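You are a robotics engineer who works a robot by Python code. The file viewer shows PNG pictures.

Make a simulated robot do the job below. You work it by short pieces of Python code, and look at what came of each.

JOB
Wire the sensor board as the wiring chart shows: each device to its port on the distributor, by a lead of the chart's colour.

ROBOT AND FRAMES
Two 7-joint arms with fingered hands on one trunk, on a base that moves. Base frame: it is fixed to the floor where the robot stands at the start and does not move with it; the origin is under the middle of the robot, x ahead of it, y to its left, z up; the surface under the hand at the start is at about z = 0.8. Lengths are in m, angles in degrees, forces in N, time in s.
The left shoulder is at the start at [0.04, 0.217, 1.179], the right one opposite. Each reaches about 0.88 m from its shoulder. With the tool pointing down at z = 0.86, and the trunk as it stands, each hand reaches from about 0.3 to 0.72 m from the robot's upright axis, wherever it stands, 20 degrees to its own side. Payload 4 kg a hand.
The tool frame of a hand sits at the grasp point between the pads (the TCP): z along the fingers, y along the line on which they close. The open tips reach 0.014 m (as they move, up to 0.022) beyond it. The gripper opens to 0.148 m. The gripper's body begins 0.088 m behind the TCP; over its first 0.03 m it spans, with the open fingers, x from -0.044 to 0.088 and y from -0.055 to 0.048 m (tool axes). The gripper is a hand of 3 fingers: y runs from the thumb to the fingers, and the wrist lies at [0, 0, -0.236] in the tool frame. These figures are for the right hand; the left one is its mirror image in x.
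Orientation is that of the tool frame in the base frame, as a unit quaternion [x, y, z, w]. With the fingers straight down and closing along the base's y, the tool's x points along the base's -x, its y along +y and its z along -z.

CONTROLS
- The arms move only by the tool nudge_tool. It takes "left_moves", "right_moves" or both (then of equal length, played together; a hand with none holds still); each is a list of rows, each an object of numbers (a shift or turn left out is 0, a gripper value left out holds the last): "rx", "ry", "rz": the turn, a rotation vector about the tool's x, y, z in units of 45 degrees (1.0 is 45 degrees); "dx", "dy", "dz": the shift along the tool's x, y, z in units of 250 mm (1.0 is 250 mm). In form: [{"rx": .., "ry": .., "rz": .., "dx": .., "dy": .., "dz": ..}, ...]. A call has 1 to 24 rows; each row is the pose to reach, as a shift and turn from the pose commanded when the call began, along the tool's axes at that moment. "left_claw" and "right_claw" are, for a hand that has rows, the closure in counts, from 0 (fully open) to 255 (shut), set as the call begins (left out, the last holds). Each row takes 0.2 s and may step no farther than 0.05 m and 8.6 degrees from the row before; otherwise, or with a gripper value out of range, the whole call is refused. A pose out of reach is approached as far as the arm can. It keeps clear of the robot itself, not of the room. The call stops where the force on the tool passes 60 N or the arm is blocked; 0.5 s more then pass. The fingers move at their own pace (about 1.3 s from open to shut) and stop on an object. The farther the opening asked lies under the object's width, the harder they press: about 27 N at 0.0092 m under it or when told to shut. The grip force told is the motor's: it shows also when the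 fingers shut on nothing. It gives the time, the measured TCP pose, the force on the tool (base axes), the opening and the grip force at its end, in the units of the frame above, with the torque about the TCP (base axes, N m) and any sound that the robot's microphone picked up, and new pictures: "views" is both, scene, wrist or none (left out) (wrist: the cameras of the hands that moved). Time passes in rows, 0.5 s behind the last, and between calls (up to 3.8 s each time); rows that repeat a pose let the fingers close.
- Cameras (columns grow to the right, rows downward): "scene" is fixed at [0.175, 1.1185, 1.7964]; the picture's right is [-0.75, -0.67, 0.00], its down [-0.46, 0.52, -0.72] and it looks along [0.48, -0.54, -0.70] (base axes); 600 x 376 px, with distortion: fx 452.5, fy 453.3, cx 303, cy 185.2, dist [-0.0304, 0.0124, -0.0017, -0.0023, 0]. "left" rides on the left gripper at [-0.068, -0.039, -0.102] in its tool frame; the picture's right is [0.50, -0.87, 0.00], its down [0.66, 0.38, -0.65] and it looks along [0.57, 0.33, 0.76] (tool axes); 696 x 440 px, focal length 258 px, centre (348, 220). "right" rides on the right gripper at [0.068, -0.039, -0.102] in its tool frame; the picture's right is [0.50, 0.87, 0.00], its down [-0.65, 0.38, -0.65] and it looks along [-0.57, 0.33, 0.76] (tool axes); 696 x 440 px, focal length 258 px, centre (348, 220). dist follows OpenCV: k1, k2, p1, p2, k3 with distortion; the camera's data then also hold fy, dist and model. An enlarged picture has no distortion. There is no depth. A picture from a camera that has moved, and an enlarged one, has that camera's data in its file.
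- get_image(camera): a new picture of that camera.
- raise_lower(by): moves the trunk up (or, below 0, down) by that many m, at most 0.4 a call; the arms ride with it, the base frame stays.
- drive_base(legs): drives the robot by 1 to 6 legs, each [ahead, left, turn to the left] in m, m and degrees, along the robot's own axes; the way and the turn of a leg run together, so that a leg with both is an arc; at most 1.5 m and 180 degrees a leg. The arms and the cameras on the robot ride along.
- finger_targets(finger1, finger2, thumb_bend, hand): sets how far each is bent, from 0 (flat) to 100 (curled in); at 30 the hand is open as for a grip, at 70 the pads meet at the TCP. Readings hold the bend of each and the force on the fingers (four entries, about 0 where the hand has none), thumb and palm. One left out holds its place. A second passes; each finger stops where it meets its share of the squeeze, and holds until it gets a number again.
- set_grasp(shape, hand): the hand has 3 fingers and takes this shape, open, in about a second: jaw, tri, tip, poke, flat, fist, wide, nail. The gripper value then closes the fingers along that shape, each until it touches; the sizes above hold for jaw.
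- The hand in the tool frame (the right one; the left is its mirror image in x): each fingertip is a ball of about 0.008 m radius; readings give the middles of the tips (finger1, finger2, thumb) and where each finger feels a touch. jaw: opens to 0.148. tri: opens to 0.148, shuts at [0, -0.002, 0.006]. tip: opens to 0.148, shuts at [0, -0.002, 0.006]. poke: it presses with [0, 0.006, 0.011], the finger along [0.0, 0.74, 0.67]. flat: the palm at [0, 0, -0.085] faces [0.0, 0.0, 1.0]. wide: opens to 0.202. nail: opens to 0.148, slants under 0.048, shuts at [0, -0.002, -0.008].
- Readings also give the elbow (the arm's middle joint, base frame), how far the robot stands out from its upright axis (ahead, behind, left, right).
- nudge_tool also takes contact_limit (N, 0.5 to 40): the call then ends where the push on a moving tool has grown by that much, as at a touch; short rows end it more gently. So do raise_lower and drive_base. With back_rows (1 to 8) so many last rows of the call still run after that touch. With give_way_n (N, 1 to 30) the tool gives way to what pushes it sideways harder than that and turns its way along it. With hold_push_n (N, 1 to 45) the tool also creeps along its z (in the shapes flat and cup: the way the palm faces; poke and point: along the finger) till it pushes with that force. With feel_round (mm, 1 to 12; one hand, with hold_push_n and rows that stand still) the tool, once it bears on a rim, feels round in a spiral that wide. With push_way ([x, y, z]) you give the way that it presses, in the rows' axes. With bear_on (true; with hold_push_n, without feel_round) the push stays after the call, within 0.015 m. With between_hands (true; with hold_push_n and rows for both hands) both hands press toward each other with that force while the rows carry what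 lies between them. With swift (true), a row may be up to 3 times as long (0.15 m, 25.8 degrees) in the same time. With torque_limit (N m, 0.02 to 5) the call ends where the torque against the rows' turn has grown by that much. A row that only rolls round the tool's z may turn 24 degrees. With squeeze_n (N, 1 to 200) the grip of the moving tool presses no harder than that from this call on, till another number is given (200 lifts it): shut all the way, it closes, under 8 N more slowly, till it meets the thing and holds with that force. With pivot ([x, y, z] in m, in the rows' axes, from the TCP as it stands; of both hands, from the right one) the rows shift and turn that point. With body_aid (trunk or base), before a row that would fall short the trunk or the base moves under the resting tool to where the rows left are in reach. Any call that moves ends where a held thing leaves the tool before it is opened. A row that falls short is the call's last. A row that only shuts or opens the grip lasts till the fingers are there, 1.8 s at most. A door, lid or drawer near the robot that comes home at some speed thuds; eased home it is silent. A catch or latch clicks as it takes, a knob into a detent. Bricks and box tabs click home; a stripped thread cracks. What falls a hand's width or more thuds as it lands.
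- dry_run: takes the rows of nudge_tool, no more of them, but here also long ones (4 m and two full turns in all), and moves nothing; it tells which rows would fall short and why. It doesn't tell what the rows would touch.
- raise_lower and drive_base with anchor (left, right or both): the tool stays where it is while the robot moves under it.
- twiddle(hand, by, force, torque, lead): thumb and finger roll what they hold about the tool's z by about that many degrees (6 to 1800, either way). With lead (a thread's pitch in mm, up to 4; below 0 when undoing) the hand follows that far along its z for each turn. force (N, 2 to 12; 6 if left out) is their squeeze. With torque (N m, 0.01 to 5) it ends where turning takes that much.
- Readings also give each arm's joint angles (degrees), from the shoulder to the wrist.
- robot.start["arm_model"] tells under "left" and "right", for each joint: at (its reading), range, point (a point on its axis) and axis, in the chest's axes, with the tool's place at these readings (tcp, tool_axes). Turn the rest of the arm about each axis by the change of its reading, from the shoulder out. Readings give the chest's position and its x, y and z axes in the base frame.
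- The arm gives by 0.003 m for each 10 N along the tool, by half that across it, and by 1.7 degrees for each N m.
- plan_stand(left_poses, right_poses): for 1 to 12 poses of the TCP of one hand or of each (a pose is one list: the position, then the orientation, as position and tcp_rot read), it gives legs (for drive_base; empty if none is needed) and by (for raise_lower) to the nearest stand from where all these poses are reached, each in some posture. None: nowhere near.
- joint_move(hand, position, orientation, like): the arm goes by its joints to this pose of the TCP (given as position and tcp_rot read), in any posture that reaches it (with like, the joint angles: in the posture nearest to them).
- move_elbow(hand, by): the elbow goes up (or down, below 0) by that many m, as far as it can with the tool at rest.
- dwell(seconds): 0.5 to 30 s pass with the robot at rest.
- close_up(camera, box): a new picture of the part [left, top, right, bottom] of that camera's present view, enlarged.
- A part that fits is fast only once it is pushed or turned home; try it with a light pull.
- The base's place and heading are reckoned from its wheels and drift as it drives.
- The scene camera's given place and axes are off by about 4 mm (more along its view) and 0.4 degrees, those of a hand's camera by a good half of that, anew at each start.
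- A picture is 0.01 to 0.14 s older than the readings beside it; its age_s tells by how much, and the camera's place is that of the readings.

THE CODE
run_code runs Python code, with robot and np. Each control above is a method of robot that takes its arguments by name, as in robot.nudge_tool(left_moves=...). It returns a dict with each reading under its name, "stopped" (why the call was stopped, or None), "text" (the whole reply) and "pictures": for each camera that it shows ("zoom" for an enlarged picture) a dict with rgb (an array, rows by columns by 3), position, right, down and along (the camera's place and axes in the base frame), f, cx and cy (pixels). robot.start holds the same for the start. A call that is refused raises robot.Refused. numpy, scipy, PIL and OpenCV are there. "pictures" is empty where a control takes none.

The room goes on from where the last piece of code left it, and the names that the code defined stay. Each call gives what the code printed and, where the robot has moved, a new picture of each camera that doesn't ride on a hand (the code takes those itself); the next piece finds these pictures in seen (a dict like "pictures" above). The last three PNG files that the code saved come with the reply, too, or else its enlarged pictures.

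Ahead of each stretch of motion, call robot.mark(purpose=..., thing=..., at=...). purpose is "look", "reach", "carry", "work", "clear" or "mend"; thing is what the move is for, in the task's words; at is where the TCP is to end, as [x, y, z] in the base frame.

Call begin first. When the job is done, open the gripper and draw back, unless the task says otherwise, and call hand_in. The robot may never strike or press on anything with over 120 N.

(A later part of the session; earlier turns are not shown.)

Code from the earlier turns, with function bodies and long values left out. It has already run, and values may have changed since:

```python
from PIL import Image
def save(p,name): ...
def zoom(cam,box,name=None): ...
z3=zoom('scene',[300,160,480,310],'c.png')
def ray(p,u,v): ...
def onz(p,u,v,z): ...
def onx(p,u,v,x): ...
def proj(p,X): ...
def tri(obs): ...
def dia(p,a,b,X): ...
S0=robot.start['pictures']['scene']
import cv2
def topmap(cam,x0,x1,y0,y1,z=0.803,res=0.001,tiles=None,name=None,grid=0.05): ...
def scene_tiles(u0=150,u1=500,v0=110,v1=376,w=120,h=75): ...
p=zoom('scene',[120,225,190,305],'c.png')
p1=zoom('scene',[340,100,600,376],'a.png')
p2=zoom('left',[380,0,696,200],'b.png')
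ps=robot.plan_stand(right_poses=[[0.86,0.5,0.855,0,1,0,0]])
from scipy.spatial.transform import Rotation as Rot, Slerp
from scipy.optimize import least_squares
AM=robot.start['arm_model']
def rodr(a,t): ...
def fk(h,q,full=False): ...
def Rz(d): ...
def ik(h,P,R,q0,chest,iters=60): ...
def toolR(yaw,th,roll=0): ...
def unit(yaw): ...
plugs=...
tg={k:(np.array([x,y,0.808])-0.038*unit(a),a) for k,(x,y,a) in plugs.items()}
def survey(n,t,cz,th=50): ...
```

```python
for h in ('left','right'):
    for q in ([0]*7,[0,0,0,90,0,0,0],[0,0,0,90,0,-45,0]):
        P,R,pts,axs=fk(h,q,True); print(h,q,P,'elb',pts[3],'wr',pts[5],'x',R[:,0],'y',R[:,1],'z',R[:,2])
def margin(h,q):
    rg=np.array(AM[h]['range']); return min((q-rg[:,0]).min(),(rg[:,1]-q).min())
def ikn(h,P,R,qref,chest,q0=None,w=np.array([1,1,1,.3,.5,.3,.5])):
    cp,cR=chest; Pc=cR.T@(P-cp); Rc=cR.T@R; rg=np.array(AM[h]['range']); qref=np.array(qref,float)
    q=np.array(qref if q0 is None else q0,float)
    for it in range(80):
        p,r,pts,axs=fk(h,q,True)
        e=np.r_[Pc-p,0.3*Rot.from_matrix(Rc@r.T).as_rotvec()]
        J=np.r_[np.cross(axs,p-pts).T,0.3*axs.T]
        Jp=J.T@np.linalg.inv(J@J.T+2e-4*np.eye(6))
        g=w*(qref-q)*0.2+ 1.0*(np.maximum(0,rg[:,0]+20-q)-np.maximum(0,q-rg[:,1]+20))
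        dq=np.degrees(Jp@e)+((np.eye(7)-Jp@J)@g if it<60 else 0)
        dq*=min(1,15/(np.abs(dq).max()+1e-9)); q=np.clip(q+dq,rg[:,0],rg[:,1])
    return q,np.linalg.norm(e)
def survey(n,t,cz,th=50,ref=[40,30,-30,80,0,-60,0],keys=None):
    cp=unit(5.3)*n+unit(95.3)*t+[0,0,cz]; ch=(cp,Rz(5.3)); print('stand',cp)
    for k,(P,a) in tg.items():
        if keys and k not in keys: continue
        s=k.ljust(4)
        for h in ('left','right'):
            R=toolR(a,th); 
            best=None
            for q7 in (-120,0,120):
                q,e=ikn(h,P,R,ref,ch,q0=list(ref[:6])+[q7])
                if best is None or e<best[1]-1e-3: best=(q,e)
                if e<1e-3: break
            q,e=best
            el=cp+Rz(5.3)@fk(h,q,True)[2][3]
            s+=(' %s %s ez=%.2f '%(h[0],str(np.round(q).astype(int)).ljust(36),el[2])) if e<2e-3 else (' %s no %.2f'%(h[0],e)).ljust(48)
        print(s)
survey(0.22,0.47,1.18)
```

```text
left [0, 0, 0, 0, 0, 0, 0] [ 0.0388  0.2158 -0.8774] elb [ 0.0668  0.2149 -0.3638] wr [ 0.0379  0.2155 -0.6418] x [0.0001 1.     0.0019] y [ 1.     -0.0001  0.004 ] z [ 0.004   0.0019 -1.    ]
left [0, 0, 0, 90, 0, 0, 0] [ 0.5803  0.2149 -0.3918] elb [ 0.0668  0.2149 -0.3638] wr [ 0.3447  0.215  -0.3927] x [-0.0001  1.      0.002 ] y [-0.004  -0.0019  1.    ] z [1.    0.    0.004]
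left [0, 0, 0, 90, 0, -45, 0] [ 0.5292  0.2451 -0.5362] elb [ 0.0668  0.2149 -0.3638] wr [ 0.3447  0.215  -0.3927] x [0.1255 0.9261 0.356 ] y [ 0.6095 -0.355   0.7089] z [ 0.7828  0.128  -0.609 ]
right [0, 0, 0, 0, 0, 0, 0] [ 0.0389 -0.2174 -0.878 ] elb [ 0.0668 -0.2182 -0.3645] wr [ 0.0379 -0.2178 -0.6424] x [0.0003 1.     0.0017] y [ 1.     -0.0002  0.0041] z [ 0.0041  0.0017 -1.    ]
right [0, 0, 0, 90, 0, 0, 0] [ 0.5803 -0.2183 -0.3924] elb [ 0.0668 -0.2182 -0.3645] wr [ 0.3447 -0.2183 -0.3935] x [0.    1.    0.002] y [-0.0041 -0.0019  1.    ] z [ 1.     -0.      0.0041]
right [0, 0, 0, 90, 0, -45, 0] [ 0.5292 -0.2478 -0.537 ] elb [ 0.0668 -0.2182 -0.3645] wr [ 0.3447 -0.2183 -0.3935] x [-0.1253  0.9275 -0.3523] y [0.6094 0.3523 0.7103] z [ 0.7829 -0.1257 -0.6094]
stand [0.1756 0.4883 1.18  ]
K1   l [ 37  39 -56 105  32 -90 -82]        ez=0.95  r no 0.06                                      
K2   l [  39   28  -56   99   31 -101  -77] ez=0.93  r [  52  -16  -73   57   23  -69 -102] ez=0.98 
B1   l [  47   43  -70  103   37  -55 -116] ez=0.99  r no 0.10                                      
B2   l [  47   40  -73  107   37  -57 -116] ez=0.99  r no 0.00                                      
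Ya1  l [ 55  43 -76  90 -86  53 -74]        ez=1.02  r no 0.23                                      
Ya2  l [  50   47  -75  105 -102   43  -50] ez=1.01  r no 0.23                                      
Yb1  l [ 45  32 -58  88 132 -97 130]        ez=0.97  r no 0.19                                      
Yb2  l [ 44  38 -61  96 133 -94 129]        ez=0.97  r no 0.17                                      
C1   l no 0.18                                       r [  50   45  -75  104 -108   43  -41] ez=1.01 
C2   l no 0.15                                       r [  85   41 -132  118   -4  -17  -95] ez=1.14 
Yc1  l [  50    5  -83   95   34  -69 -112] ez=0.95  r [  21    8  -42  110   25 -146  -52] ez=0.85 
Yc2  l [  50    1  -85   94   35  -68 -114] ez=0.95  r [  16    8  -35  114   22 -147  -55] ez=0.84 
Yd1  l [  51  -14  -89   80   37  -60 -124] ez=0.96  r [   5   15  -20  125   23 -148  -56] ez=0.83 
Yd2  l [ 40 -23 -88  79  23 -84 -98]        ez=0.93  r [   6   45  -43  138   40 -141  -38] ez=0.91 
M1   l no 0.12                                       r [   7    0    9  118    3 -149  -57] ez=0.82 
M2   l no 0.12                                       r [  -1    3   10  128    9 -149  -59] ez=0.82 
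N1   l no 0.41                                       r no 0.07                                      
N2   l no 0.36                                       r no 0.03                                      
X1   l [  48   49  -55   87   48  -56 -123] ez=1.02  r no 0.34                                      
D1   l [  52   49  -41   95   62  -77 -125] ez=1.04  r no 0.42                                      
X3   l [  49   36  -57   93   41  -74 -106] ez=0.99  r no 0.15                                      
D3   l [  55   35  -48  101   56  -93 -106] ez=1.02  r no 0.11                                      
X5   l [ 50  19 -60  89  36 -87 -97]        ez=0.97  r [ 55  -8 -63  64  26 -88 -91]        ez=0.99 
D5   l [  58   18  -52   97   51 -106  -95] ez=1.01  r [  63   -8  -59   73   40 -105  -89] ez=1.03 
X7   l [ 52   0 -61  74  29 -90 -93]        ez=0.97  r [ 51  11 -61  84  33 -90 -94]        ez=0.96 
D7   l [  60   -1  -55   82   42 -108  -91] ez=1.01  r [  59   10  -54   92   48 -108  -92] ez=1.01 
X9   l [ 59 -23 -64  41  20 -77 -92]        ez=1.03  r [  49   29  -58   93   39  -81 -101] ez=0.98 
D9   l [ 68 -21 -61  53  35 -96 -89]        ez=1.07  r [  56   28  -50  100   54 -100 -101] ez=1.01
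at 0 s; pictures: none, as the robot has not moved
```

```python
def tang(p,u,v,c=np.array([0.0024,-0.0036])):
    d=ray(p,u,v); o=np.array(p['position']); dd=d[:2]/np.linalg.norm(d[:2]); s=(c-o[:2])@dd
    X=o+d*s/np.linalg.norm(d[:2]); return X, np.linalg.norm(X[:2]-c)
for q in [(417,322),(440,285),(468,238),(480,215),(510,140)]: print(q,tang(p1,*q))
for q in [(300,130),(400,172),(550,225),(680,256)]: print(q,tang(p2,*q))
tg['N1']=(tg['N1'][0],108)
def survey2(n,t,hd,cz,th=50,verbose=False,ref=[45,30,-50,85,30,-70,-95]):
    cp=unit(5.3)*n+unit(95.3)*t+[0,0,cz]; ch=(cp,Rz(hd)); out=[]
    for k,(P,a) in tg.items():
        s=k.ljust(4); ok=''
        for h in ('left','right'):
            R=toolR(a,th,-10 if k=='N1' else 0); best=None
            for q5,q7 in ((30,-95),(100,-160),(130,130),(-30,-30)):
                q,e=ikn(h,P,R,ref,ch,q0=list(ref[:4])+[q5,-70,q7])
                if best is None or e<best[1]-1e-3: best=(q,e)
                if e<1e-3: break
            q,e=best; el=cp+Rz(hd)@fk(h,q,True)[2][3]
            if e<2e-3 and margin(h,q)>4: ok+=h[0]
            s+=(' %s %s ez=%.2f '%(h[0],str(np.round(q).astype(int)).ljust(36),el[2])) if e<2e-3 else (' %s no %.2f'%(h[0],e)).ljust(48)
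        out.append(k+':'+ok)
        if verbose: print(s)
    print((n,t,hd,cz),cp,' '.join(out))
print(toolR(108,50,-10)[:,2])
survey2(0.24,0.43,12,1.15,verbose=True)
```

```text
(417, 322) (array([0.2292, 0.0075, 0.1079]), np.float64(0.2270725049390726))
(440, 285) (array([0.2247, 0.0063, 0.3204]), np.float64(0.22254333914180527))
(468, 238) (array([0.2223, 0.0057, 0.5426]), np.float64(0.22008138917020603))
(480, 215) (array([0.2243, 0.0062, 0.6348]), np.float64(0.22212982490320107))
(510, 140) (array([0.2445, 0.0116, 0.8804]), np.float64(0.24253578899408523))
(300, 130) (array([-0.1585,  0.1604,  0.3299]), np.float64(0.22972337555023228))
(400, 172) (array([-0.1603,  0.1649,  0.5658]), np.float64(0.2342172256902255))
(550, 225) (array([-0.1594,  0.1627,  0.7655]), np.float64(0.232020926693406))
(680, 256) (array([-0.1557,  0.1537,  0.8638]), np.float64(0.22306275421733715))
[-0.1306  0.763  -0.633 ]
K1   l [ 38  37 -51 107  36 -90 -92]        ez=0.92  r no 0.03                                      
K2   l [  39   26  -51  102   33 -101  -86] ez=0.90  r [ 52 -13 -69  65  25 -82 -96]        ez=0.95 
B1   l [  44   40  -60  105   48  -60 -131] ez=0.95  r no 0.06                                      
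B2   l [  44   38  -62  109   47  -62 -130] ez=0.94  r [  46  -22  -61   59   27 -129  -46] ez=0.94 
Ya1  l [ 57  41 -73  91 125 -62 135]        ez=1.00  r no 0.31                                      
Ya2  l [  21   -4   10  106  123 -163 -172] ez=0.82  r no 0.28                                      
Yb1  l [ 64  35 -85  90 144 -83 118]        ez=1.02  r no 0.48                                      
Yb2  l [ 64  41 -87  98 143 -82 117]        ez=1.02  r no 0.21                                      
C1   l no 0.19                                       r [  69   51 -101  117   65  -26 -166] ez=1.05 
C2   l no 0.14                                       r [  40   51  -71  129   57  -51 -153] ez=0.96 
Yc1  l [  43    3  -74  103   40  -78 -123] ez=0.89  r [  13   -3  -30  118    8 -145  -68] ez=0.80 
Yc2  l [  43    0  -76  102   41  -77 -126] ez=0.89  r [   9   -3  -26  123    4 -145  -70] ez=0.80 
Yd1  l [  44  -14  -83   91   41  -71 -131] ez=0.91  r [  -1    2  -11  136    6 -146  -73] ez=0.79 
Yd2  l [  34  -22  -86   92   25  -93 -105] ez=0.88  r no 0.04                                      
M1   l no 0.09                                       r [   5   -8   16  131   -8 -148  -68] ez=0.79 
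M2   l no 0.08                                       r [  -4   -6   17  140   -3 -147  -71] ez=0.79 
N1   l no 0.35                                       r [  72   34  -94   29  -62   96 -149] ez=1.05 
N2   l no 0.36                                       r [  58   38  -52   44  147 -110  116] ez=1.01 
X1   l [  50   45  -51   85   56  -59 -134] ez=0.99  r no 0.30                                      
D1   l [  58   45  -43   91   68  -78 -132] ez=1.03  r no 0.39                                      
X3   l [  50   32  -53   94   46  -76 -115] ez=0.96  r no 0.12                                      
D3   l [  59   32  -47  100   61  -94 -112] ez=1.00  r no 0.07                                      
X5   l [  50   16  -56   93   39  -90 -104] ez=0.94  r [  53   -6  -59   73   29 -102  -85] ez=0.95 
D5   l [  60   15  -50   98   55 -108  -99] ez=0.99  r [  63   -7  -54   79   43 -119  -82] ez=1.00 
X7   l [ 51  -2 -59  81  32 -95 -97]        ez=0.94  r [  47   12  -53   94   36 -106  -89] ez=0.92 
D7   l [  61   -4  -53   87   47 -112  -93] ez=0.99  r [  56    9  -46  100   52 -126  -84] ez=0.96 
X9   l [ 59 -20 -68  56  29 -87 -90]        ez=0.99  r [ 44  32 -50 105  42 -98 -94]        ez=0.93 
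D9   l [  69  -20  -64   63   44 -102  -87] ez=1.05  r [  55   31  -45  111   61 -117  -88] ez=0.98 
(0.24, 0.43, 12, 1.15) [0.1993 0.4503 1.15  ] K1:l K2:lr B1:l B2:l Ya1:l Ya2: Yb1:l Yb2:l C1:r C2:r Yc1:lr Yc2:lr Yd1:lr Yd2: M1:r M2: N1:r N2:r X1:l D1:l X3:l D3:l X5:lr D5:lr X7:lr D7:lr X9:r D9:r
at 0 s; pictures: none, as the robot has not moved
```

```python
def pose(P,R): return list(map(float,P))+list(map(float,Rot.from_matrix(R).as_quat()))
for x in (0.88,0.92,0.96,1.0,1.05):
    print(x,robot.plan_stand(right_poses=[[x,0.4,0.9,0,1,0,0]],left_poses=[[x-0.05,0.7,0.9,0,1,0,0]])['text'].replace('\n',' '))
p1=zoom('scene',[440,130,600,376],'a.png')
p3=zoom('scene',[480,130,600,260],'b.png')
```

```text
0.88 legs: None by: None
0.92 legs: None by: None
0.96 legs: None by: None
1.0 legs: None by: None
1.05 legs: None by: None
at 0 s; pictures: scene, a.png, b.png
```

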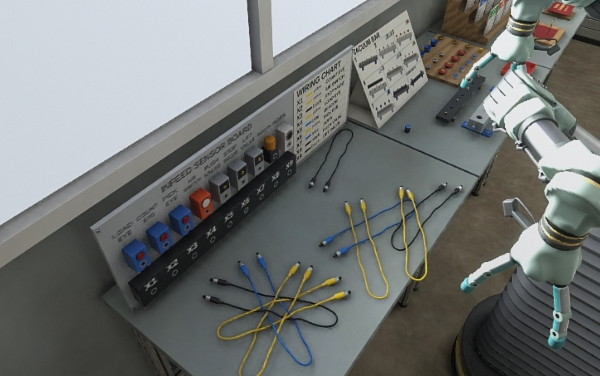

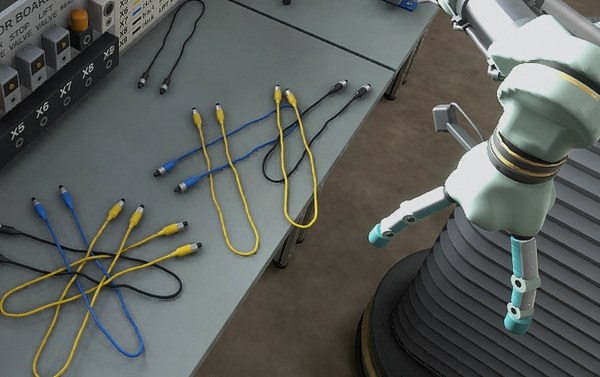

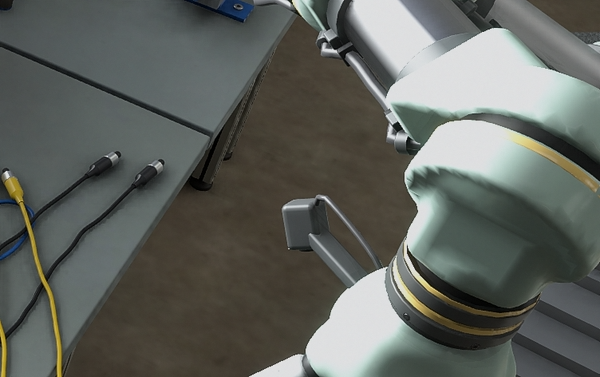

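```python
for q in [(386,345),(410,290),(430,248),(454,207)]: print(q,tang(p1,*q))
for x in (0.86,0.88,0.90,0.92,0.94):
    for y in (0.3,0.7):
        print(x,y,robot.plan_stand(right_poses=[pose([x+0.13,y,0.95],toolR(5,50))])['text'].replace('\n',' '))
```

```text
(386, 345) (array([ 0.2124,  0.0034, -0.0475]), np.float64(0.21009800158500175))
(410, 290) (array([0.2276, 0.007 , 0.2412]), np.float64(0.22540375060397663))
(430, 248) (array([0.2342, 0.0088, 0.427 ]), np.float64(0.23211937268302182))
(454, 207) (array([0.2324, 0.0083, 0.5884]), np.float64(0.23025914822915122))
0.86 0.3 legs: [[0.225, 0.225, 0.0], [0.0, 0.0, 30.0]] by: -0.2
0.86 0.7 legs: [[0.15, 0.45, 0.0], [0.0, 0.0, 90.0]] by: 0.0
0.88 0.3 legs: [[0.15, 0.15, 0.0], [0.0, 0.0, 60.0]] by: -0.1
0.88 0.7 legs: [[0.15, 0.45, 0.0], [0.0, 0.0, 90.0]] by: 0.0
0.9 0.3 legs: [[0.15, 0.225, 0.0], [0.0, 0.0, 60.0]] by: 0.0
0.9 0.7 legs: [[0.225, 0.375, 0.0], [0.0, 0.0, 90.0]] by: -0.2
0.92 0.3 legs: [[0.225, 0.15, 0.0], [0.0, 0.0, 60.0]] by: -0.2
0.92 0.7 legs: [[0.225, 0.375, 0.0], [0.0, 0.0, 90.0]] by: -0.2
0.94 0.3 legs: [[0.225, 0.15, 0.0], [0.0, 0.0, 60.0]] by: -0.2
0.94 0.7 legs: [[0.225, 0.45, 0.0], [0.0, 0.0, 90.0]] by: -0.2
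at 0 s; pictures: scene
```

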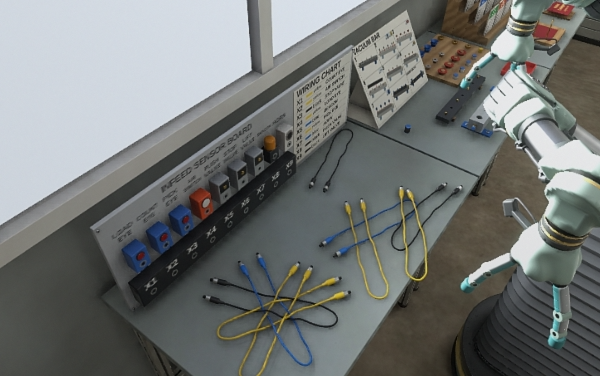

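```python
for z in (0.2,0.25,0.3,0.35):
    print(z,[round(np.linalg.norm(onz(p2,*q,z)[:2]),3) for q in [(160,10),(178,85),(235,148),(310,157)]],[onz(p2,*q,z)[:2].round(3) for q in [(267,0),(272,70),(285,118),(310,131)]])
    print('   ',[round(np.linalg.norm(onz(p1,*q,z)[:2]),3) for q in [(368,345),(378,295),(405,260)]],[onz(p1,*q,z)[:2].round(3) for q in [(395,325),(400,345),(430,372)]])
p4=zoom('scene',[440,270,600,376],'a.png')
p5=zoom('left',[430,0,696,150],'b.png')
```

```text
0.2 [np.float64(0.269), np.float64(0.269), np.float64(0.276), np.float64(0.281)] [array([-0.015,  0.127]), array([-0.105,  0.134]), array([-0.183,  0.126]), array([-0.222,  0.093])]
    [np.float64(0.301), np.float64(0.287), np.float64(0.294)] [array([0.214, 0.091]), array([0.182, 0.131]), array([0.1  , 0.145])]
0.25 [np.float64(0.284), np.float64(0.28), np.float64(0.276), np.float64(0.268)] [array([-0.003,  0.147]), array([-0.09 ,  0.153]), array([-0.163,  0.146]), array([-0.201,  0.114])]
    [np.float64(0.318), np.float64(0.291), np.float64(0.281)] [array([0.213, 0.123]), array([0.182, 0.162]), array([0.103, 0.175])]
0.3 [np.float64(0.299), np.float64(0.292), np.float64(0.278), np.float64(0.258)] [array([0.009, 0.166]), array([-0.074,  0.173]), array([-0.144,  0.165]), array([-0.18 ,  0.136])]
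    [np.float64(0.337), np.float64(0.299), np.float64(0.272)] [array([0.212, 0.156]), array([0.182, 0.192]), array([0.105, 0.206])]
0.35 [np.float64(0.313), np.float64(0.304), np.float64(0.282), np.float64(0.251)] [array([0.02 , 0.186]), array([-0.058,  0.192]), array([-0.124,  0.185]), array([-0.158,  0.157])]
    [np.float64(0.357), np.float64(0.31), np.float64(0.269)] [array([0.211, 0.188]), array([0.182, 0.223]), array([0.107, 0.236])]
at 0 s; pictures: a.png, b.png
```

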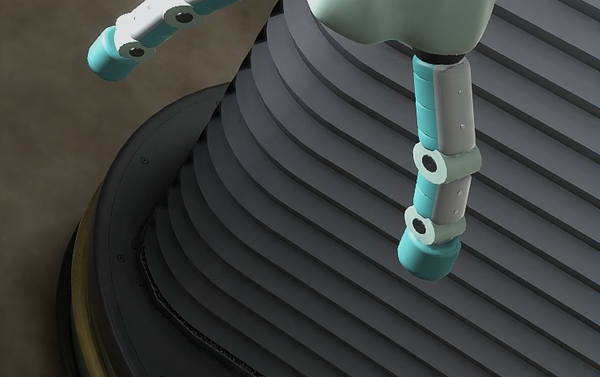

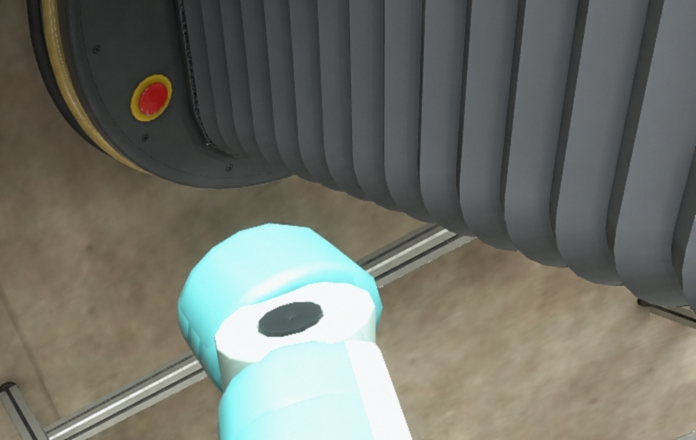

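```python
tg['X6']=((tg['X5'][0]+tg['X7'][0])/2,5.3); tg['X8']=((tg['X9'][0]+tg['X7'][0])/2,5.3)
survey2(0.195,0.40,25,1.14,verbose=True)
```

```text
K1   l [  50   20  -56   83   36  -76 -110] ez=0.93  r [ 59 -16 -65  45  23 -80 -89]        ez=0.98 
K2   l [  50   10  -56   79   31  -83 -101] ez=0.92  r [ 54  -5 -60  63  25 -82 -97]        ez=0.94 
B1   l [  55   22  -64   81   62  -53 -155] ez=0.95  r [  59  -19  -59   39   27 -111  -53] ez=0.98 
B2   l [  53   21  -64   87   61  -56 -153] ez=0.94  r [  51  -14  -52   57   28 -130  -45] ez=0.94 
Ya1  l [ 61  17 -66  60 132 -85 129]        ez=0.98  r no 0.08                                      
Ya2  l [ 60  27 -73  82 124 -67 138]        ez=0.98  r no 0.19                                      
Yb1  l [  65   12  -75   59  150 -111  119] ez=1.00  r no 0.33                                      
Yb2  l [  66   20  -81   71  152 -106  117] ez=1.00  r no 0.45                                      
C1   l no 0.25                                       r [  54   61  -80  118   68  -33 -166] ez=1.03 
C2   l no 0.18                                       r [  37   60  -66  131   51  -48 -143] ez=0.98 
Yc1  l [  50   -6  -76   88   49  -66 -140] ez=0.91  r [  14   -3  -17  118    6 -146  -70] ez=0.79 
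Yc2  l [  49   -8  -78   89   50  -66 -142] ez=0.91  r [  10   -4  -13  123    2 -146  -71] ez=0.79 
Yd1  l [  47  -21  -84   80   51  -63 -148] ez=0.92  r [   1   -1    2  136    3 -146  -76] ez=0.78 
Yd2  l no 0.04                                       r no 0.05                                      
M1   l no 0.17                                       r [   8   -8   28  132  -11 -148  -70] ez=0.78 
M2   l no 0.16                                       r [  -1   -8   29  142   -5 -148  -73] ez=0.78 
N1   l no 0.48                                       r [  69   48  -88   36  -61   91 -144] ez=1.05 
N2   l no 0.49                                       r [  52   50  -48   48  149 -106  117] ez=1.00 
X1   l [  66   19  -58   49   67  -49 -163] ez=1.01  r no 0.15                                      
D1   l [  71   20  -47   56   69  -68 -156] ez=1.05  r no 0.21                                      
X3   l [  61   12  -56   64   49  -62 -137] ez=0.98  r no 0.04                                      
D3   l [  68   12  -50   70   58  -78 -133] ez=1.03  r [ 80 -20 -57  28  35 -89 -88]        ez=1.10 
X5   l [  59    0  -59   66   39  -71 -122] ez=0.97  r [  55    3  -51   71   30 -103  -85] ez=0.95 
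D5   l [  68   -1  -54   72   50  -87 -119] ez=1.02  r [  63    1  -45   77   41 -120  -84] ez=0.99 
X7   l [  62  -16  -67   54   34  -72 -110] ez=0.99  r [  48   22  -47   94   39 -108  -85] ez=0.92 
D7   l [  72  -15  -63   61   47  -86 -108] ez=1.05  r [  56   20  -41   99   55 -128  -81] ez=0.97 
X9   l no 0.19                                       r [ 42  42 -45 106  45 -99 -88]        ez=0.94 
D9   l no 0.16                                       r [  54   42  -41  111   64 -118  -84] ez=0.99 
X6   l [  60   -8  -63   62   36  -72 -115] ez=0.98  r [  51   12  -49   84   34 -107  -85] ez=0.93 
X8   l no 0.05                                       r [  45   32  -46  101   43 -105  -86] ez=0.93 
(0.195, 0.4, 25, 1.14) [0.1572 0.4163 1.14  ] K1:lr K2:lr B1:l B2:lr Ya1:l Ya2:l Yb1:l Yb2:l C1:r C2:r Yc1:lr Yc2:lr Yd1:r Yd2: M1:r M2: N1:r N2:r X1:l D1:l X3:l D3:l X5:lr D5:lr X7:lr D7:lr X9:r D9:r X6:lr X8:r
at 0 s; pictures: none, as the robot has not moved
```

```python
ST={}
def upd(r):
    for k,v in r.items():
        if k not in ('pictures','text'): ST[k]=v
    return r
def cur(h): return np.array(ST[h+'_position'],float),Rot.from_quat(ST[h+'_tcp_rot']).as_matrix()
def chest(): return np.array(ST['chest position'],float),np.array(ST['chest axes'],float).T
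def qq(h): return np.array(ST[h+'_joint angles'],float)
upd(robot.start)
robot.mark(purpose='reach',thing='the blue lead in front of the sensor board',at=[0.52,0.65,1.19])
r=upd(robot.drive_base(legs=[[0,0,27],[0.309,0.290,0]]))
print(r['text'])
R1=robot.get_image(camera='right')['pictures']['right']; save(R1,'a.png')
L1=robot.get_image(camera='left')['pictures']['left']; save(L1,'b.png')
```

```text
clock: 4.8
left_position: [0.0287, 1.0015, 1.175]
left_tcp_rot: [-0.236, 0.972, -0.002, -0.001]
left_force: [-0.1, 0.4, 0.3]
left_torque: [0.02, -0.02, 0.0]
left_width: 0.1481
left_grasp_force: 0.0
left_shape: jaw
left_bend: [30.0, 30.0, 30.0]
left_finger forces: [0.0, 0.0, 0.1, 0.0, 0.0, 0.1]
left_fingertips: [[-0.0708, 0.0411, 0.0059], [0.0708, 0.0407, 0.006], [-0.0005, -0.082, 0.006]]
left_joint angles: [119.8, 19.4, 62.8, 103.0, 17.3, 121.3, 96.9]
left_elbow: [0.2705, 0.873, 1.3552]
right_position: [0.5214, 0.6586, 1.195]
right_tcp_rot: [-0.236, 0.972, 0.0, -0.002]
right_force: [-0.2, -0.1, 0.4]
right_torque: [-0.01, -0.01, 0.01]
right_width: 0.148
right_grasp_force: 0.1
right_shape: jaw
right_bend: [30.0, 30.0, 30.0]
right_finger forces: [0.0, 0.0, 0.1, 0.0, 0.0, 0.0]
right_fingertips: [[0.071, 0.0408, 0.0061], [-0.0708, 0.0409, 0.0057], [0.0, -0.0817, 0.0057]]
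right_joint angles: [124.3, 2.5, -93.7, 75.5, -96.6, 118.9, 123.5]
right_elbow: [0.5461, 0.3813, 1.3861]
trunk travel left (down, up): [-0.35, 0.156]
robot x, y, heading: [0.1439, 0.4034, 27.3]
stands out: [0.532, 0.276, 0.639, 0.276]
chest position: [0.1516, 0.4074, 1.1781]
chest axes: [[0.8883, 0.4592, -0.0036], [-0.4592, 0.8883, -0.0013], [0.0026, 0.0029, 1.0]]
at 6 s; pictures: scene, a.png, b.png
```

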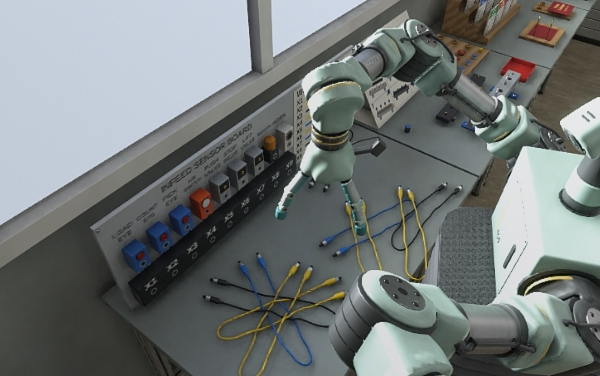

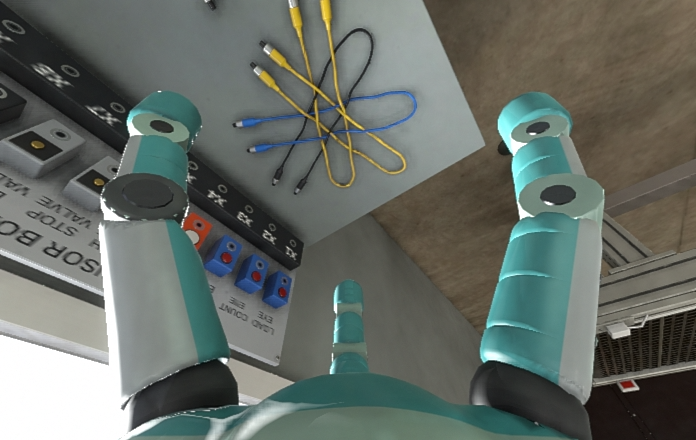

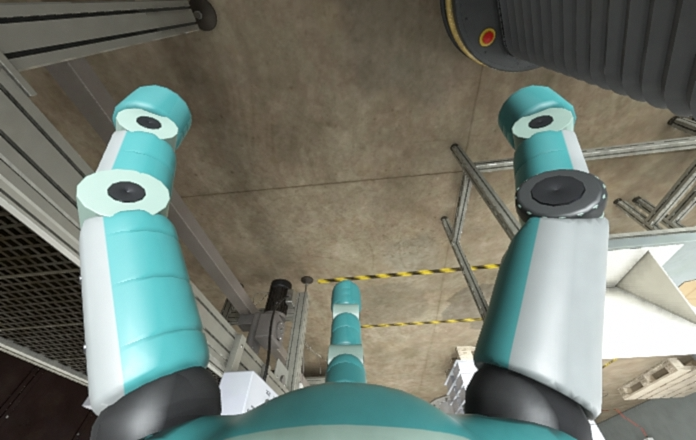

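```python
BD=dict(O=np.array([0.8647,0.6448]),yaw=5.3,pitch=0.0665,zX=0.855,zD=0.966,dn=0.0)
def sock(name,B=None):
    B=B or BD; i=int(name[1]); P=np.r_[B['O'],0]+unit(B['yaw']+90)*B['pitch']*(5-i)
    if name[0]=='D': P=P+unit(B['yaw'])*B['dn']
    P[2]=B['zX'] if name[0]=='X' else B['zD']; return P
def warp(p,C,e1,e2,half,res):
    # picture of the plane through C; e1 to the right, e2 downward
    h1,h2=(half,half) if np.isscalar(half) else half
    a=np.arange(-round(h1/res),round(h1/res)+1)*res; b=np.arange(-round(h2/res),round(h2/res)+1)*res
    A,Bv=np.meshgrid(a,b); W=C+A[...,None]*e1+Bv[...,None]*e2
    q=W-np.array(p['position']); zz=q@np.array(p['along'])
    u=p['cx']+p['f']*(q@np.array(p['right']))/zz; v=p['cy']+p['f']*(q@np.array(p['down']))/zz
    return cv2.remap(np.asarray(p['rgb']).astype(np.uint8),u.astype(np.float32),v.astype(np.float32),cv2.INTER_CUBIC)
SZ={'scene':(600,376),'left':(696,440),'right':(696,440)}
def zoom_at(cam,base,X,rad,name=None):
    u,v=proj(base,X); d=(X-base['position'])@base['along']; W,H=SZ[cam]
    s=max(rad*base['f']/d*(1+((u-base['cx'])**2+(v-base['cy'])**2)/base['f']**2)**.5,H/12); w=min(s*W/H,W/2); s=min(s,H/2)
    u=np.clip(u,w,W-w); v=np.clip(v,s,H-s)
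    return zoom(cam,[u-w,v-s,u+w,v+s],name)
ims=[]
for n in ['X1','X2','X3','X4','D1','D2','D3','D7']:
    X=sock(n); p=zoom_at('right',R1,X,0.03); ims.append(warp(p,X,-unit(95.3),np.array([0,0,-1.]),0.03,0.00025))
ims2=[]
for n in ['X1','X2','X3','X4','D1','D2','D3','D7']:
    X=sock(n); p=zoom_at('scene',S0,X,0.03); ims2.append(warp(p,X,-unit(95.3),np.array([0,0,-1.]),0.03,0.00025))
Image.fromarray(np.vstack([np.hstack(ims[:4]),np.hstack(ims[4:]),np.hstack(ims2[:4]),np.hstack(ims2[4:])])).save('a.png')
```

```text
at 6 s; pictures: a.png
```

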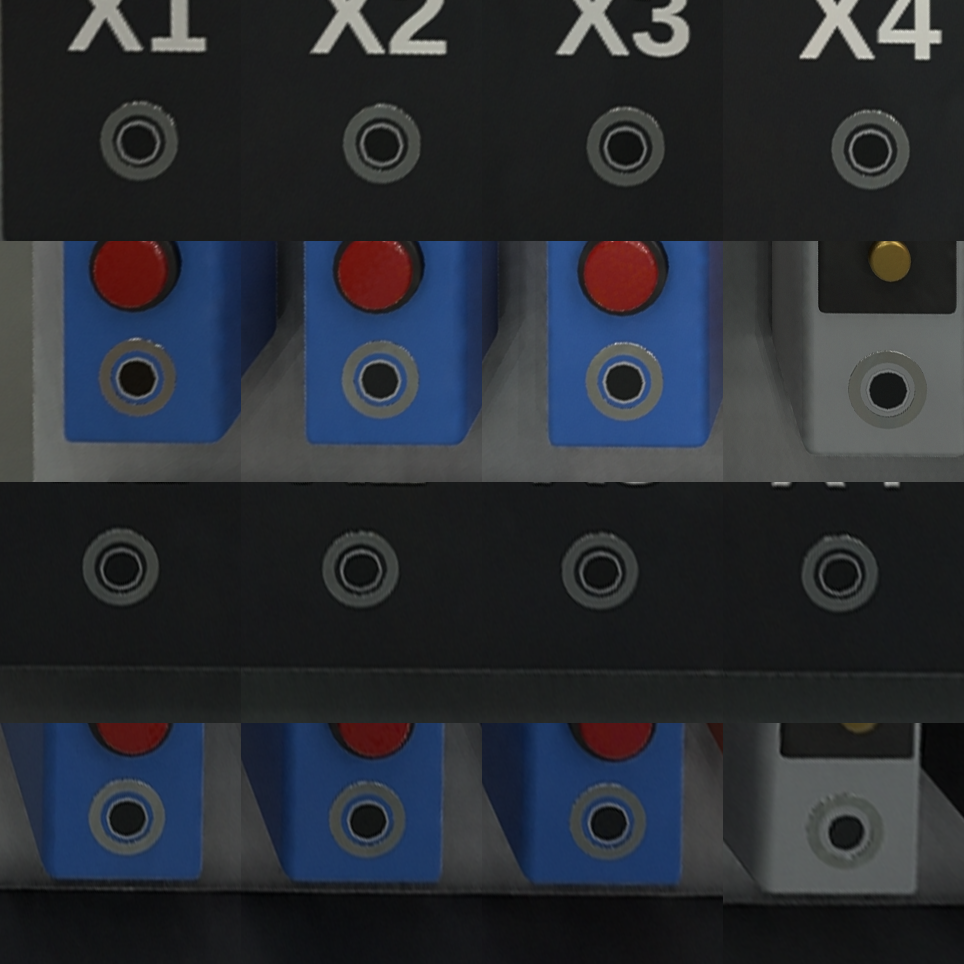

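```python
from scipy import ndimage as ndi, signal, optimize
DOWN=np.array([0,0,-1.])
def ring_find(p,X,half=0.024,res=0.0002):
    e1=-unit(BD['yaw']+90); im=warp(p,X,e1,DOWN,half,res).astype(np.float32); im=cv2.GaussianBlur(im,(0,0),1.0)
    R=int(0.0112/res); yy,xx=np.mgrid[-R:R+1,-R:R+1]; rr=np.hypot(xx,yy)*res; m=(rr<0.0112)
    edges=np.array([0,0.0036,0.0045,0.0052,0.0062,0.0068,0.0094,0.0100,0.0112])
    flt=lambda a,k: cv2.filter2D(a,-1,k.astype(np.float32),borderType=cv2.BORDER_REFLECT)
    tot=(flt(im*im,m)-flt(im,m)**2/m.sum()).sum(-1); ex=-(flt(im,m)**2/m.sum()).sum(-1)
    for a,b in zip(edges[:-1],edges[1:]):
        k=(rr>=a)&(rr<b); ex+=(flt(im,k)**2/k.sum()).sum(-1)
    sc=ex/(tot+m.sum()*12); sc[:R//2]=0; sc[-R//2:]=0; sc[:,:R//2]=0; sc[:,-R//2:]=0
    i,j=np.unravel_index(np.argmax(sc),sc.shape)
    di=0.5*(sc[i-1,j]-sc[i+1,j])/(sc[i-1,j]-2*sc[i,j]+sc[i+1,j]); dj=0.5*(sc[i,j-1]-sc[i,j+1])/(sc[i,j-1]-2*sc[i,j]+sc[i,j+1])
    c=(sc.shape[0]-1)/2; Y=X+e1*(j+dj-c)*res+DOWN*(i+di-c)*res
    return Y,float(sc[i,j])
def camR(p): 
    R=np.c_[p['right'],p['down'],p['along']]; U,_,V=np.linalg.svd(R); return U@V
CAL={'left':np.zeros(6),'right':np.zeros(6),'scene':np.zeros(6)}
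def fix(p,cam,cal=None):
    c=(cal or CAL)[cam]; R=camR(p); q=dict(p); q['position']=np.array(p['position'])+R@c[:3]
    R=R@Rot.from_rotvec(c[3:]).as_matrix(); q['right'],q['down'],q['along']=R.T; return q
OBS=[]
def see_sockets(cam,base,names,tag,thr=0.55,add=True):
    out=[]
    for n in names:
        X=sock(n); bf=fix(base,cam); u,v=proj(bf,X); W,H=SZ[cam]
        if (X-bf['position'])@bf['along']<0.02 or not(8<u<W-8 and 8<v<H-8): continue
        p=zoom_at(cam,bf,X,0.026); pf=fix(p,cam); Y,s=ring_find(pf,X)
        if s>thr:
            d=camR(pf).T@(Y-pf['position']); d/=np.linalg.norm(d)
            if add: OBS.append(dict(cam=cam,n=n,pos=np.array(p['position']),R=camR(p),d=d,tag=tag))
            out.append('%s(%.2f %+.1f %+.1f)'%(n,s,1000*(Y-X)@unit(BD['yaw']+90),1000*(Y-X)[2]))
    print(cam,' '.join(out))
ALL=['X%d'%i for i in range(1,10)]+['D%d'%i for i in range(1,10)]
see_sockets('right',R1,ALL,1); see_sockets('scene',S0,ALL,1)
```

```text
right X1(0.76 -4.6 -5.3) X2(0.79 -5.1 -5.9) X3(0.76 -5.7 -6.7) X4(0.77 -6.7 -7.4) X5(0.71 -8.0 -8.2) X7(0.76 -11.3 -9.7) X8(0.79 -13.3 -10.4) X9(0.73 -15.6 -11.1) D1(0.88 -4.1 -4.2) D2(0.89 -4.6 -4.7) D3(0.89 -5.4 -5.2) D4(0.91 -6.5 -5.6) D6(0.60 -10.3 -6.5) D7(0.94 -11.1 -7.3)
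scene X1(0.80 -0.1 +8.5) X2(0.81 +0.1 +8.1) X3(0.79 +0.5 +7.6) X4(0.80 +0.8 +7.0) X5(0.79 +1.2 +6.4) X6(0.81 +1.5 +6.0) X7(0.80 +1.8 +5.2) X8(0.82 +2.1 +4.7) X9(0.83 +2.5 +4.2) D1(0.88 -1.7 +6.3) D2(0.87 -1.6 +5.6) D3(0.86 -1.5 +5.0) D4(0.89 -1.1 +4.6) D5(0.91 -0.9 +3.9) D6(0.92 -0.8 +3.2) D7(0.91 -0.7 +2.7) D8(0.80 -0.5 +2.3) D9(0.91 -0.3 +1.7)
at 6 s; pictures: 112_zoom.png, 113_zoom.png, 114_zoom.png
```

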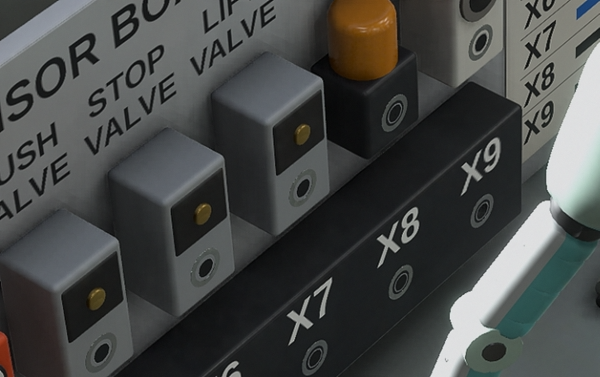

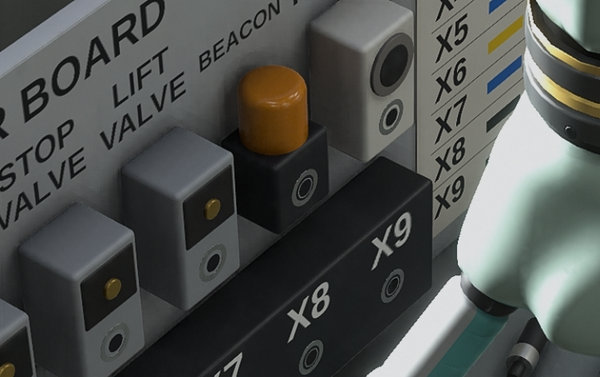

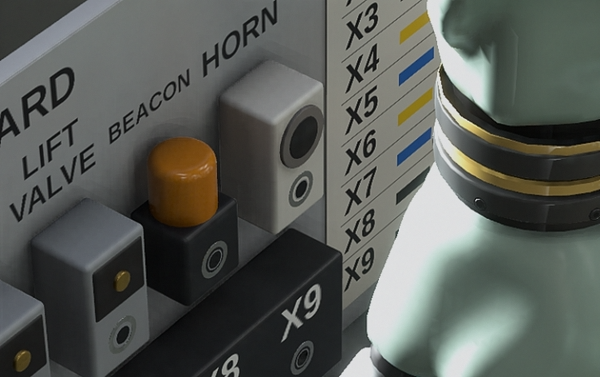

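```python
def tiny(): Image.fromarray(np.zeros((8,8,3),np.uint8)).save('t.png')
EXTRA=[]
def solve(verbose=True):
    def unpack(x):
        B=dict(O=x[0:2],yaw=x[2],pitch=x[3],zX=x[4],zD=x[5],dn=x[6]); return B,{'right':x[7:13],'left':x[13:19],'scene':x[19:25]}
    tags=sorted({(o['cam'],o['tag']) for o in OBS if o['cam']!='scene'})
    def f(x,raw=False):
        B,C=unpack(x); r=[]; vw=x[25:].reshape(-1,6)
        for o in OBS:
            c=C[o['cam']].copy()
            if o['cam']!='scene': c=c+vw[tags.index((o['cam'],o['tag']))]
            R=o['R']@Rot.from_rotvec(c[3:]).as_matrix(); q=R.T@(sock(o['n'],B)-o['pos']-o['R']@c[:3]); L=np.linalg.norm(q)
            r+=list((q-o['d']*L)/(0.00012+0.0002*L))
        if raw: return np.array(r).reshape(-1,3)
        for k in ('right','left'): r+=list(C[k][:3]/0.002)+list(C[k][3:]/0.004)
        r+=list(C['scene'][:3]/0.015)+list(C['scene'][3:]/0.02)+[B['dn']/0.003]
        r+=list((vw/[0.0004,0.0004,0.0004,0.0015,0.0015,0.0015]).ravel())
        for e in EXTRA: r+=list(e(B,C))
        return np.array(r)
    x0=np.r_[BD['O'],BD['yaw'],BD['pitch'],BD['zX'],BD['zD'],BD['dn'],CAL['right'],CAL['left'],CAL['scene'],np.zeros(6*len(tags))]
    s=least_squares(f,x0,loss='soft_l1',f_scale=2,x_scale=np.r_[[0.001]*2,0.1,[0.001]*(len(x0)-3)])
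    B,C=unpack(s.x); BD.update(B); CAL.update(C)
    sd=np.sqrt(np.diag(np.linalg.inv(s.jac.T@s.jac)))
    if verbose:
        print({k:np.round(v,4).tolist() for k,v in BD.items()},'sd',sd[:7]); print({k:np.round(v*1000,1).tolist() for k,v in CAL.items()}); print('rms',np.sqrt((f(s.x,True)**2).sum(1).mean()),'view corr max',np.abs(s.x[25:].reshape(-1,6)).max(0)*1000)
solve()
pb=zoom('right',[220,100,300,170],'a.png')
ps=zoom('scene',[225,245,285,285],'b.png')
```

```text
{'O': [0.8541, 0.6362], 'yaw': 4.7471, 'pitch': 0.0659, 'zX': 0.8602, 'zD': 0.9703, 'dn': -0.0005} sd [0.0079 0.0027 0.2418 0.0013 0.009  0.007  0.0005]
{'left': [0.0, -0.0, 0.0, -0.0, -0.0, 0.0], 'right': [0.0, -0.0, -0.1, -1.0, 0.6, -0.2], 'scene': [-5.2, 2.1, 2.8, 1.2, 15.1, -2.1]}
rms 0.6936813418235699 view corr max [0.0013 0.001  0.0041 0.1366 0.0874 0.0298]
at 6 s; pictures: a.png, b.png
```

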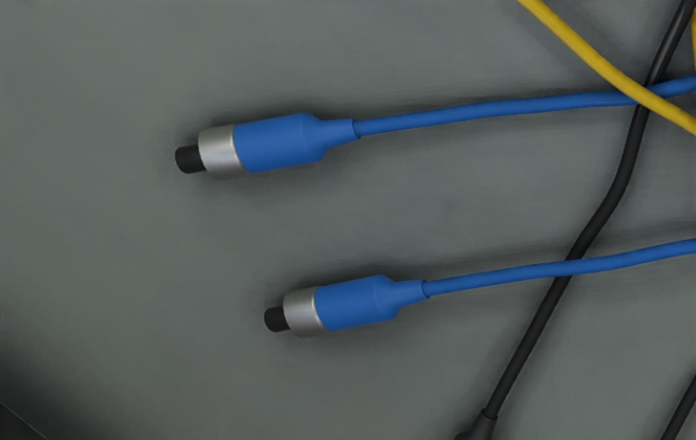

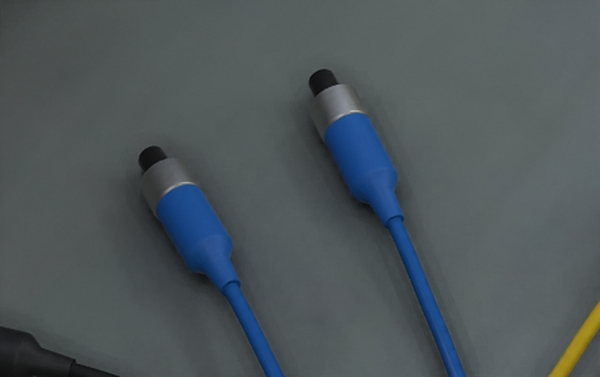

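```python
PM=dict(sn=0.009,sr=0.020,sb=0.042,se=0.055,rn=0.004,rr=0.0075,rb=0.007)
def projN(p,W):
    q=W-np.array(p['position']); z=q@np.array(p['along'])
    return np.stack([p['cx']+p['f']*(q@np.array(p['right']))/z,p['cy']+p['f']*(q@np.array(p['down']))/z],-1)
def plug_edges(p,tip,a,M=None):
    M=M or PM; v=np.array(p['position'])-tip; vp=v-(v@a)*a; d=np.linalg.norm(vp); u=vp/d; w=np.cross(a,u)
    P=[];T=[];lab=[]
    front=(v@a)>0
    hid=0 if front else max(0,(M['rr']*0.85)*abs(v@a+0.01)/d)
    for s0,s1,r0,r1,n,l in ((0.0012,max(0.002,M['sn']-0.0005-hid),M['rn'],M['rn'],4,0),(M['sn']+0.001,M['sr']-0.001,M['rr'],M['rr'],7,1),(M['sr']+0.002,M['sb']-0.002,M['rb'],M['rb'],14,2),(M['se']-0.006,M['se']-0.001,0.0036,0.003,4,3)):
        s=np.linspace(s0,s1,n); r=np.linspace(r0,r1,n); c=r/d
        for sg in (1,-1):
            P.append(tip-s[:,None]*a+(r*c)[:,None]*u+(sg*r*np.sqrt(1-c*c))[:,None]*w); T.append(np.tile(a,(n,1))); lab+=[l]*n
    for s,r,sg,n,l,am in ((0.0,M['rn']*0.9,-1 if front else 1,5,4,45),(M['sn'],M['rr'],1,9,5,70),(M['sr'],M['rr'],1,11,6,70)):
        ph=np.radians(np.linspace(-am,am,n))[:,None]
        P.append(tip-s*a+r*(sg*np.cos(ph)*u+np.sin(ph)*w)); T.append(-sg*np.sin(ph)*u+np.cos(ph)*w); lab+=[l]*n
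    P=np.vstack(P);T=np.vstack(T); uv=projN(p,P); t=projN(p,P+T*1e-4)-uv; t/=np.linalg.norm(t,axis=1)[:,None]
    return uv,np.c_[-t[:,1],t[:,0]],np.array(lab)
def prep(p,sig):
    im=np.asarray(p['rgb']).astype(np.float32); im=np.sqrt(im+4)*16; im=cv2.GaussianBlur(im,(0,0),sig)
    return np.dstack([cv2.Sobel(im,-1,1,0,ksize=3),cv2.Sobel(im,-1,0,1,ksize=3)])*sig/8*2.5
def escore(G,uv,n):
    g=cv2.remap(G[...,:3],uv[None,:,0].astype(np.float32),uv[None,:,1].astype(np.float32),cv2.INTER_LINEAR)[0]*n[:,:1]+cv2.remap(G[...,3:],uv[None,:,0].astype(np.float32),uv[None,:,1].astype(np.float32),cv2.INTER_LINEAR)[0]*n[:,1:]
    m=np.linalg.norm(g,axis=1); return m/(m+30)
def dirv(yaw,pit): return unit(yaw)*np.cos(np.radians(pit))+np.array([0,0,np.sin(np.radians(pit))])
def ang(a): return np.degrees(np.arctan2(a[1],a[0])),np.degrees(np.arcsin(a[2]/np.linalg.norm(a)))
def fit_plug(pics,tip,a,flat=True,prior=None,scales=(0.0012,0.0006,0.0003),fixz=True):
    # the point 0.025 behind the nose tip and the direction are fitted
    c0=tip-0.025*a; e1=np.cross([0,0,1.],a); e1/=np.linalg.norm(e1); e2=np.cross(a,e1)
    def get(x):
        if flat: x=np.r_[x[0],x[1],0 if fixz else x[3],x[2],0]
        b=a+e1*x[3]*0.04+e2*x[4]*0.04; b=b/np.linalg.norm(b); return c0+(a*x[0]+e1*x[1]+e2*x[2])*0.001+0.025*b,b
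    x=np.zeros((3 if fixz else 4) if flat else 5)
    for sc in scales:
        Gs=[]
        for p in pics:
            G=prep(p,max(0.8,sc*p['f']/((c0-p['position'])@p['along']))); Gs.append((np.ascontiguousarray(G[...,:3]),np.ascontiguousarray(G[...,3:])))
        def f(x):
            t,b=get(x); s=0
            for p,(Gx,Gy) in zip(pics,Gs):
                uv,n,l=plug_edges(p,t,b); U=uv[None,:,0].astype(np.float32); V=uv[None,:,1].astype(np.float32)
                m=np.linalg.norm(cv2.remap(Gx,U,V,cv2.INTER_LINEAR)[0]*n[:,:1]+cv2.remap(Gy,U,V,cv2.INTER_LINEAR)[0]*n[:,1:],axis=1)
                s+=p.get('w',1)*(m/(m+40)).mean()
            return -s+(prior(t,b) if prior else 0)
        best=None
        for st in (1,-1):
            o=optimize.minimize(f,x,method='Nelder-Mead',options=dict(initial_simplex=np.vstack([x,x+st*np.eye(len(x))*sc*1500]),xatol=0.01,fatol=1e-5,maxiter=600))
            if best is None or o.fun<best.fun: best=o
        x=best.x
    t,b=get(x); return t,b,-best.fun
def overlay(p,tip,a,marks=(),crop=None):
    im=np.clip((np.asarray(p['rgb'])/255.)**0.7*255,0,255).astype(np.uint8).copy(); uv,n,l=plug_edges(p,tip,a)
    for q in uv: cv2.circle(im,(int(round(q[0]*8)),int(round(q[1]*8))),10,(255,0,0),-1,cv2.LINE_AA,3)
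    for m in marks:
        q=proj(p,m); cv2.drawMarker(im,(int(round(q[0])),int(round(q[1]))),(255,0,255),cv2.MARKER_CROSS,12,1)
    return im
def show(ims,name='a.png',H=None):
    H=H or max(i.shape[0] for i in ims)
    Image.fromarray(np.hstack([cv2.resize(i,(int(i.shape[1]*H/i.shape[0]),H),interpolation=cv2.INTER_AREA) if i.shape[0]!=H else i for i in ims])).save(name)
ZB=0.800
pbf=fix(pb,'right'); psf=fix(ps,'scene')
print(tri([(pbf,178,160),(psf,320,76)]),tri([(pbf,357,128),(psf,394,221)]))
t=onz(pbf,178,160,ZB+0.0074); e=onz(pbf,357,128,ZB+0.0074); a=(t-e)/np.linalg.norm(t-e)
t,a,s=fit_plug([pbf,psf],t,a,fixz=False); print(t,ang(a),s)
show([overlay(pbf,t,a),overlay(psf,t,a)])
B2=(t,a)
```

```text
(array([0.7611, 0.629 , 0.8074]), [array([ 0.6, -0.5]), array([-0.5, -0.6])]) (array([0.7087, 0.6512, 0.8081]), [array([-0.3,  0.3]), array([0.3, 0.3])])
[0.7599 0.6298 0.8078] (np.float64(-22.67441042017105), np.float64(0.0)) 0.8896177090015526
at 6 s; pictures: a.png
```

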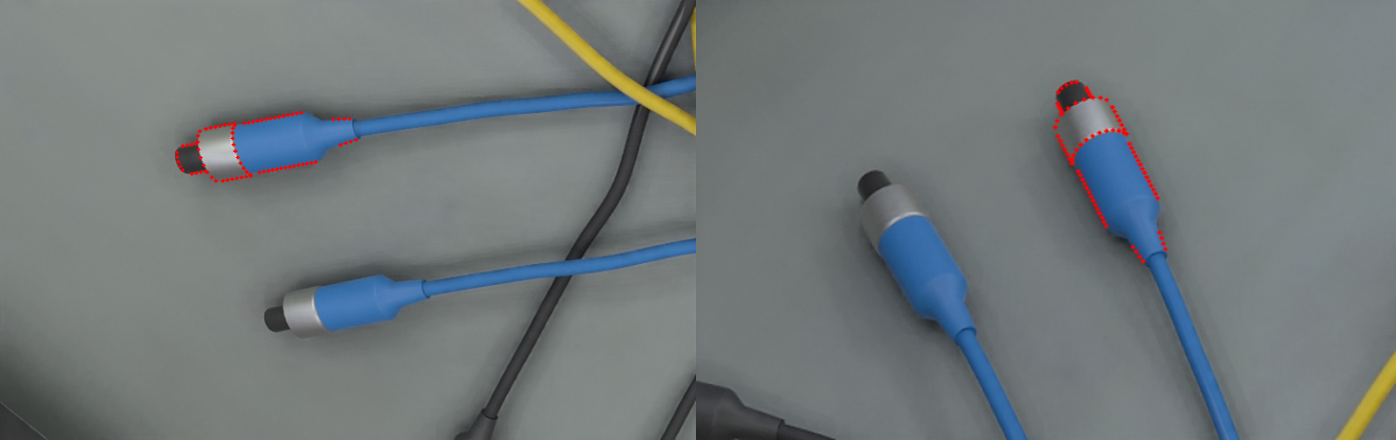

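```python
TH=50
PIN=np.array([0,0.0087,0.009])
def world_fk(h,q):
    cp,cR=chest(); P,R,pts,_=fk(h,q,True); return cp+cR@P,cR@R,cp+pts@cR.T
print(world_fk('right',qq('right'))[0],cur('right')[0])
R=toolR(ang(B2[1])[0],TH); Pg=B2[0]-0.036*B2[1]-R@PIN
Ppre=Pg+[0,0,0.13]-0.06*B2[1]
for ref in ([55,10,-60,85,30,-100,-70],[90,10,-110,85,30,-70,-70],[110,10,-130,85,10,-50,-70]):
    q1,e=ikn('right',Ppre,R,ref,chest()); print(q1.round(),e)
    q0=qq('right')
    for s in np.linspace(0,1,7):
        P,RR,pts=world_fk('right',q0+(q1-q0)*s); print('   ',P.round(3),'wr',pts[5].round(3),'el',pts[3].round(3),'dev',np.linalg.norm(P-(cur('right')[0]*(1-s)+Ppre*s)).round(3))
tiny()
```

```text
[0.5185 0.6552 1.1963] [0.5214 0.6586 1.195 ]
[  47.  -23.  -35.   72.   22. -156.  -45.] 0.021313692624686468
    [0.518 0.655 1.196] wr [0.518 0.655 1.432] el [0.547 0.381 1.384] dev 0.005
    [0.422 0.812 1.196] wr [0.513 0.689 1.375] el [0.565 0.421 1.315] dev 0.201
    [0.38  0.909 1.311] wr [0.508 0.712 1.323] el [0.568 0.452 1.241] dev 0.37
    [0.5   0.929 1.394] wr [0.506 0.727 1.273] el [0.556 0.473 1.166] dev 0.428
    [0.677 0.88  1.3  ] wr [0.509 0.734 1.221] el [0.53  0.487 1.094] dev 0.349
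    [0.736 0.776 1.094] wr [0.514 0.736 1.163] el [0.491 0.491 1.029] dev 0.176
    [0.682 0.654 0.946] wr [0.516 0.73  1.095] el [0.441 0.489 0.974] dev 0.019
[  96.  -12. -115.   72.  112. -126.   -2.] 3.429134995703171e-16
    [0.518 0.655 1.196] wr [0.518 0.655 1.432] el [0.547 0.381 1.384] dev 0.005
    [0.438 0.764 1.178] wr [0.529 0.679 1.378] el [0.554 0.402 1.356] dev 0.152
    [0.411 0.873 1.221] wr [0.534 0.699 1.322] el [0.559 0.421 1.327] dev 0.286
    [0.502 0.946 1.233] wr [0.534 0.715 1.266] el [0.561 0.438 1.296] dev 0.339
    [0.633 0.926 1.141] wr [0.529 0.726 1.21 ] el [0.56  0.454 1.265] dev 0.284
    [0.69  0.806 1.011] wr [0.519 0.733 1.155] el [0.556 0.468 1.234] dev 0.149
    [0.67  0.667 0.95 ] wr [0.504 0.737 1.102] el [0.549 0.48  1.203] dev 0.0
[ 101.  -15. -124.   72.  115. -115.   -6.] 2.024174267967018e-16
    [0.518 0.655 1.196] wr [0.518 0.655 1.432] el [0.547 0.381 1.384] dev 0.005
    [0.438 0.757 1.172] wr [0.526 0.681 1.377] el [0.55  0.403 1.36 ] dev 0.147
    [0.405 0.864 1.203] wr [0.53  0.702 1.32 ] el [0.552 0.424 1.335] dev 0.277
    [0.482 0.943 1.21 ] wr [0.529 0.718 1.264] el [0.551 0.443 1.31 ] dev 0.332
    [0.611 0.933 1.128] wr [0.524 0.729 1.208] el [0.548 0.461 1.284] dev 0.285
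    [0.682 0.816 1.008] wr [0.516 0.735 1.154] el [0.542 0.477 1.257] dev 0.156
    [0.67  0.667 0.95 ] wr [0.504 0.737 1.102] el [0.535 0.491 1.231] dev 0.0
at 6 s; pictures: t.png
```

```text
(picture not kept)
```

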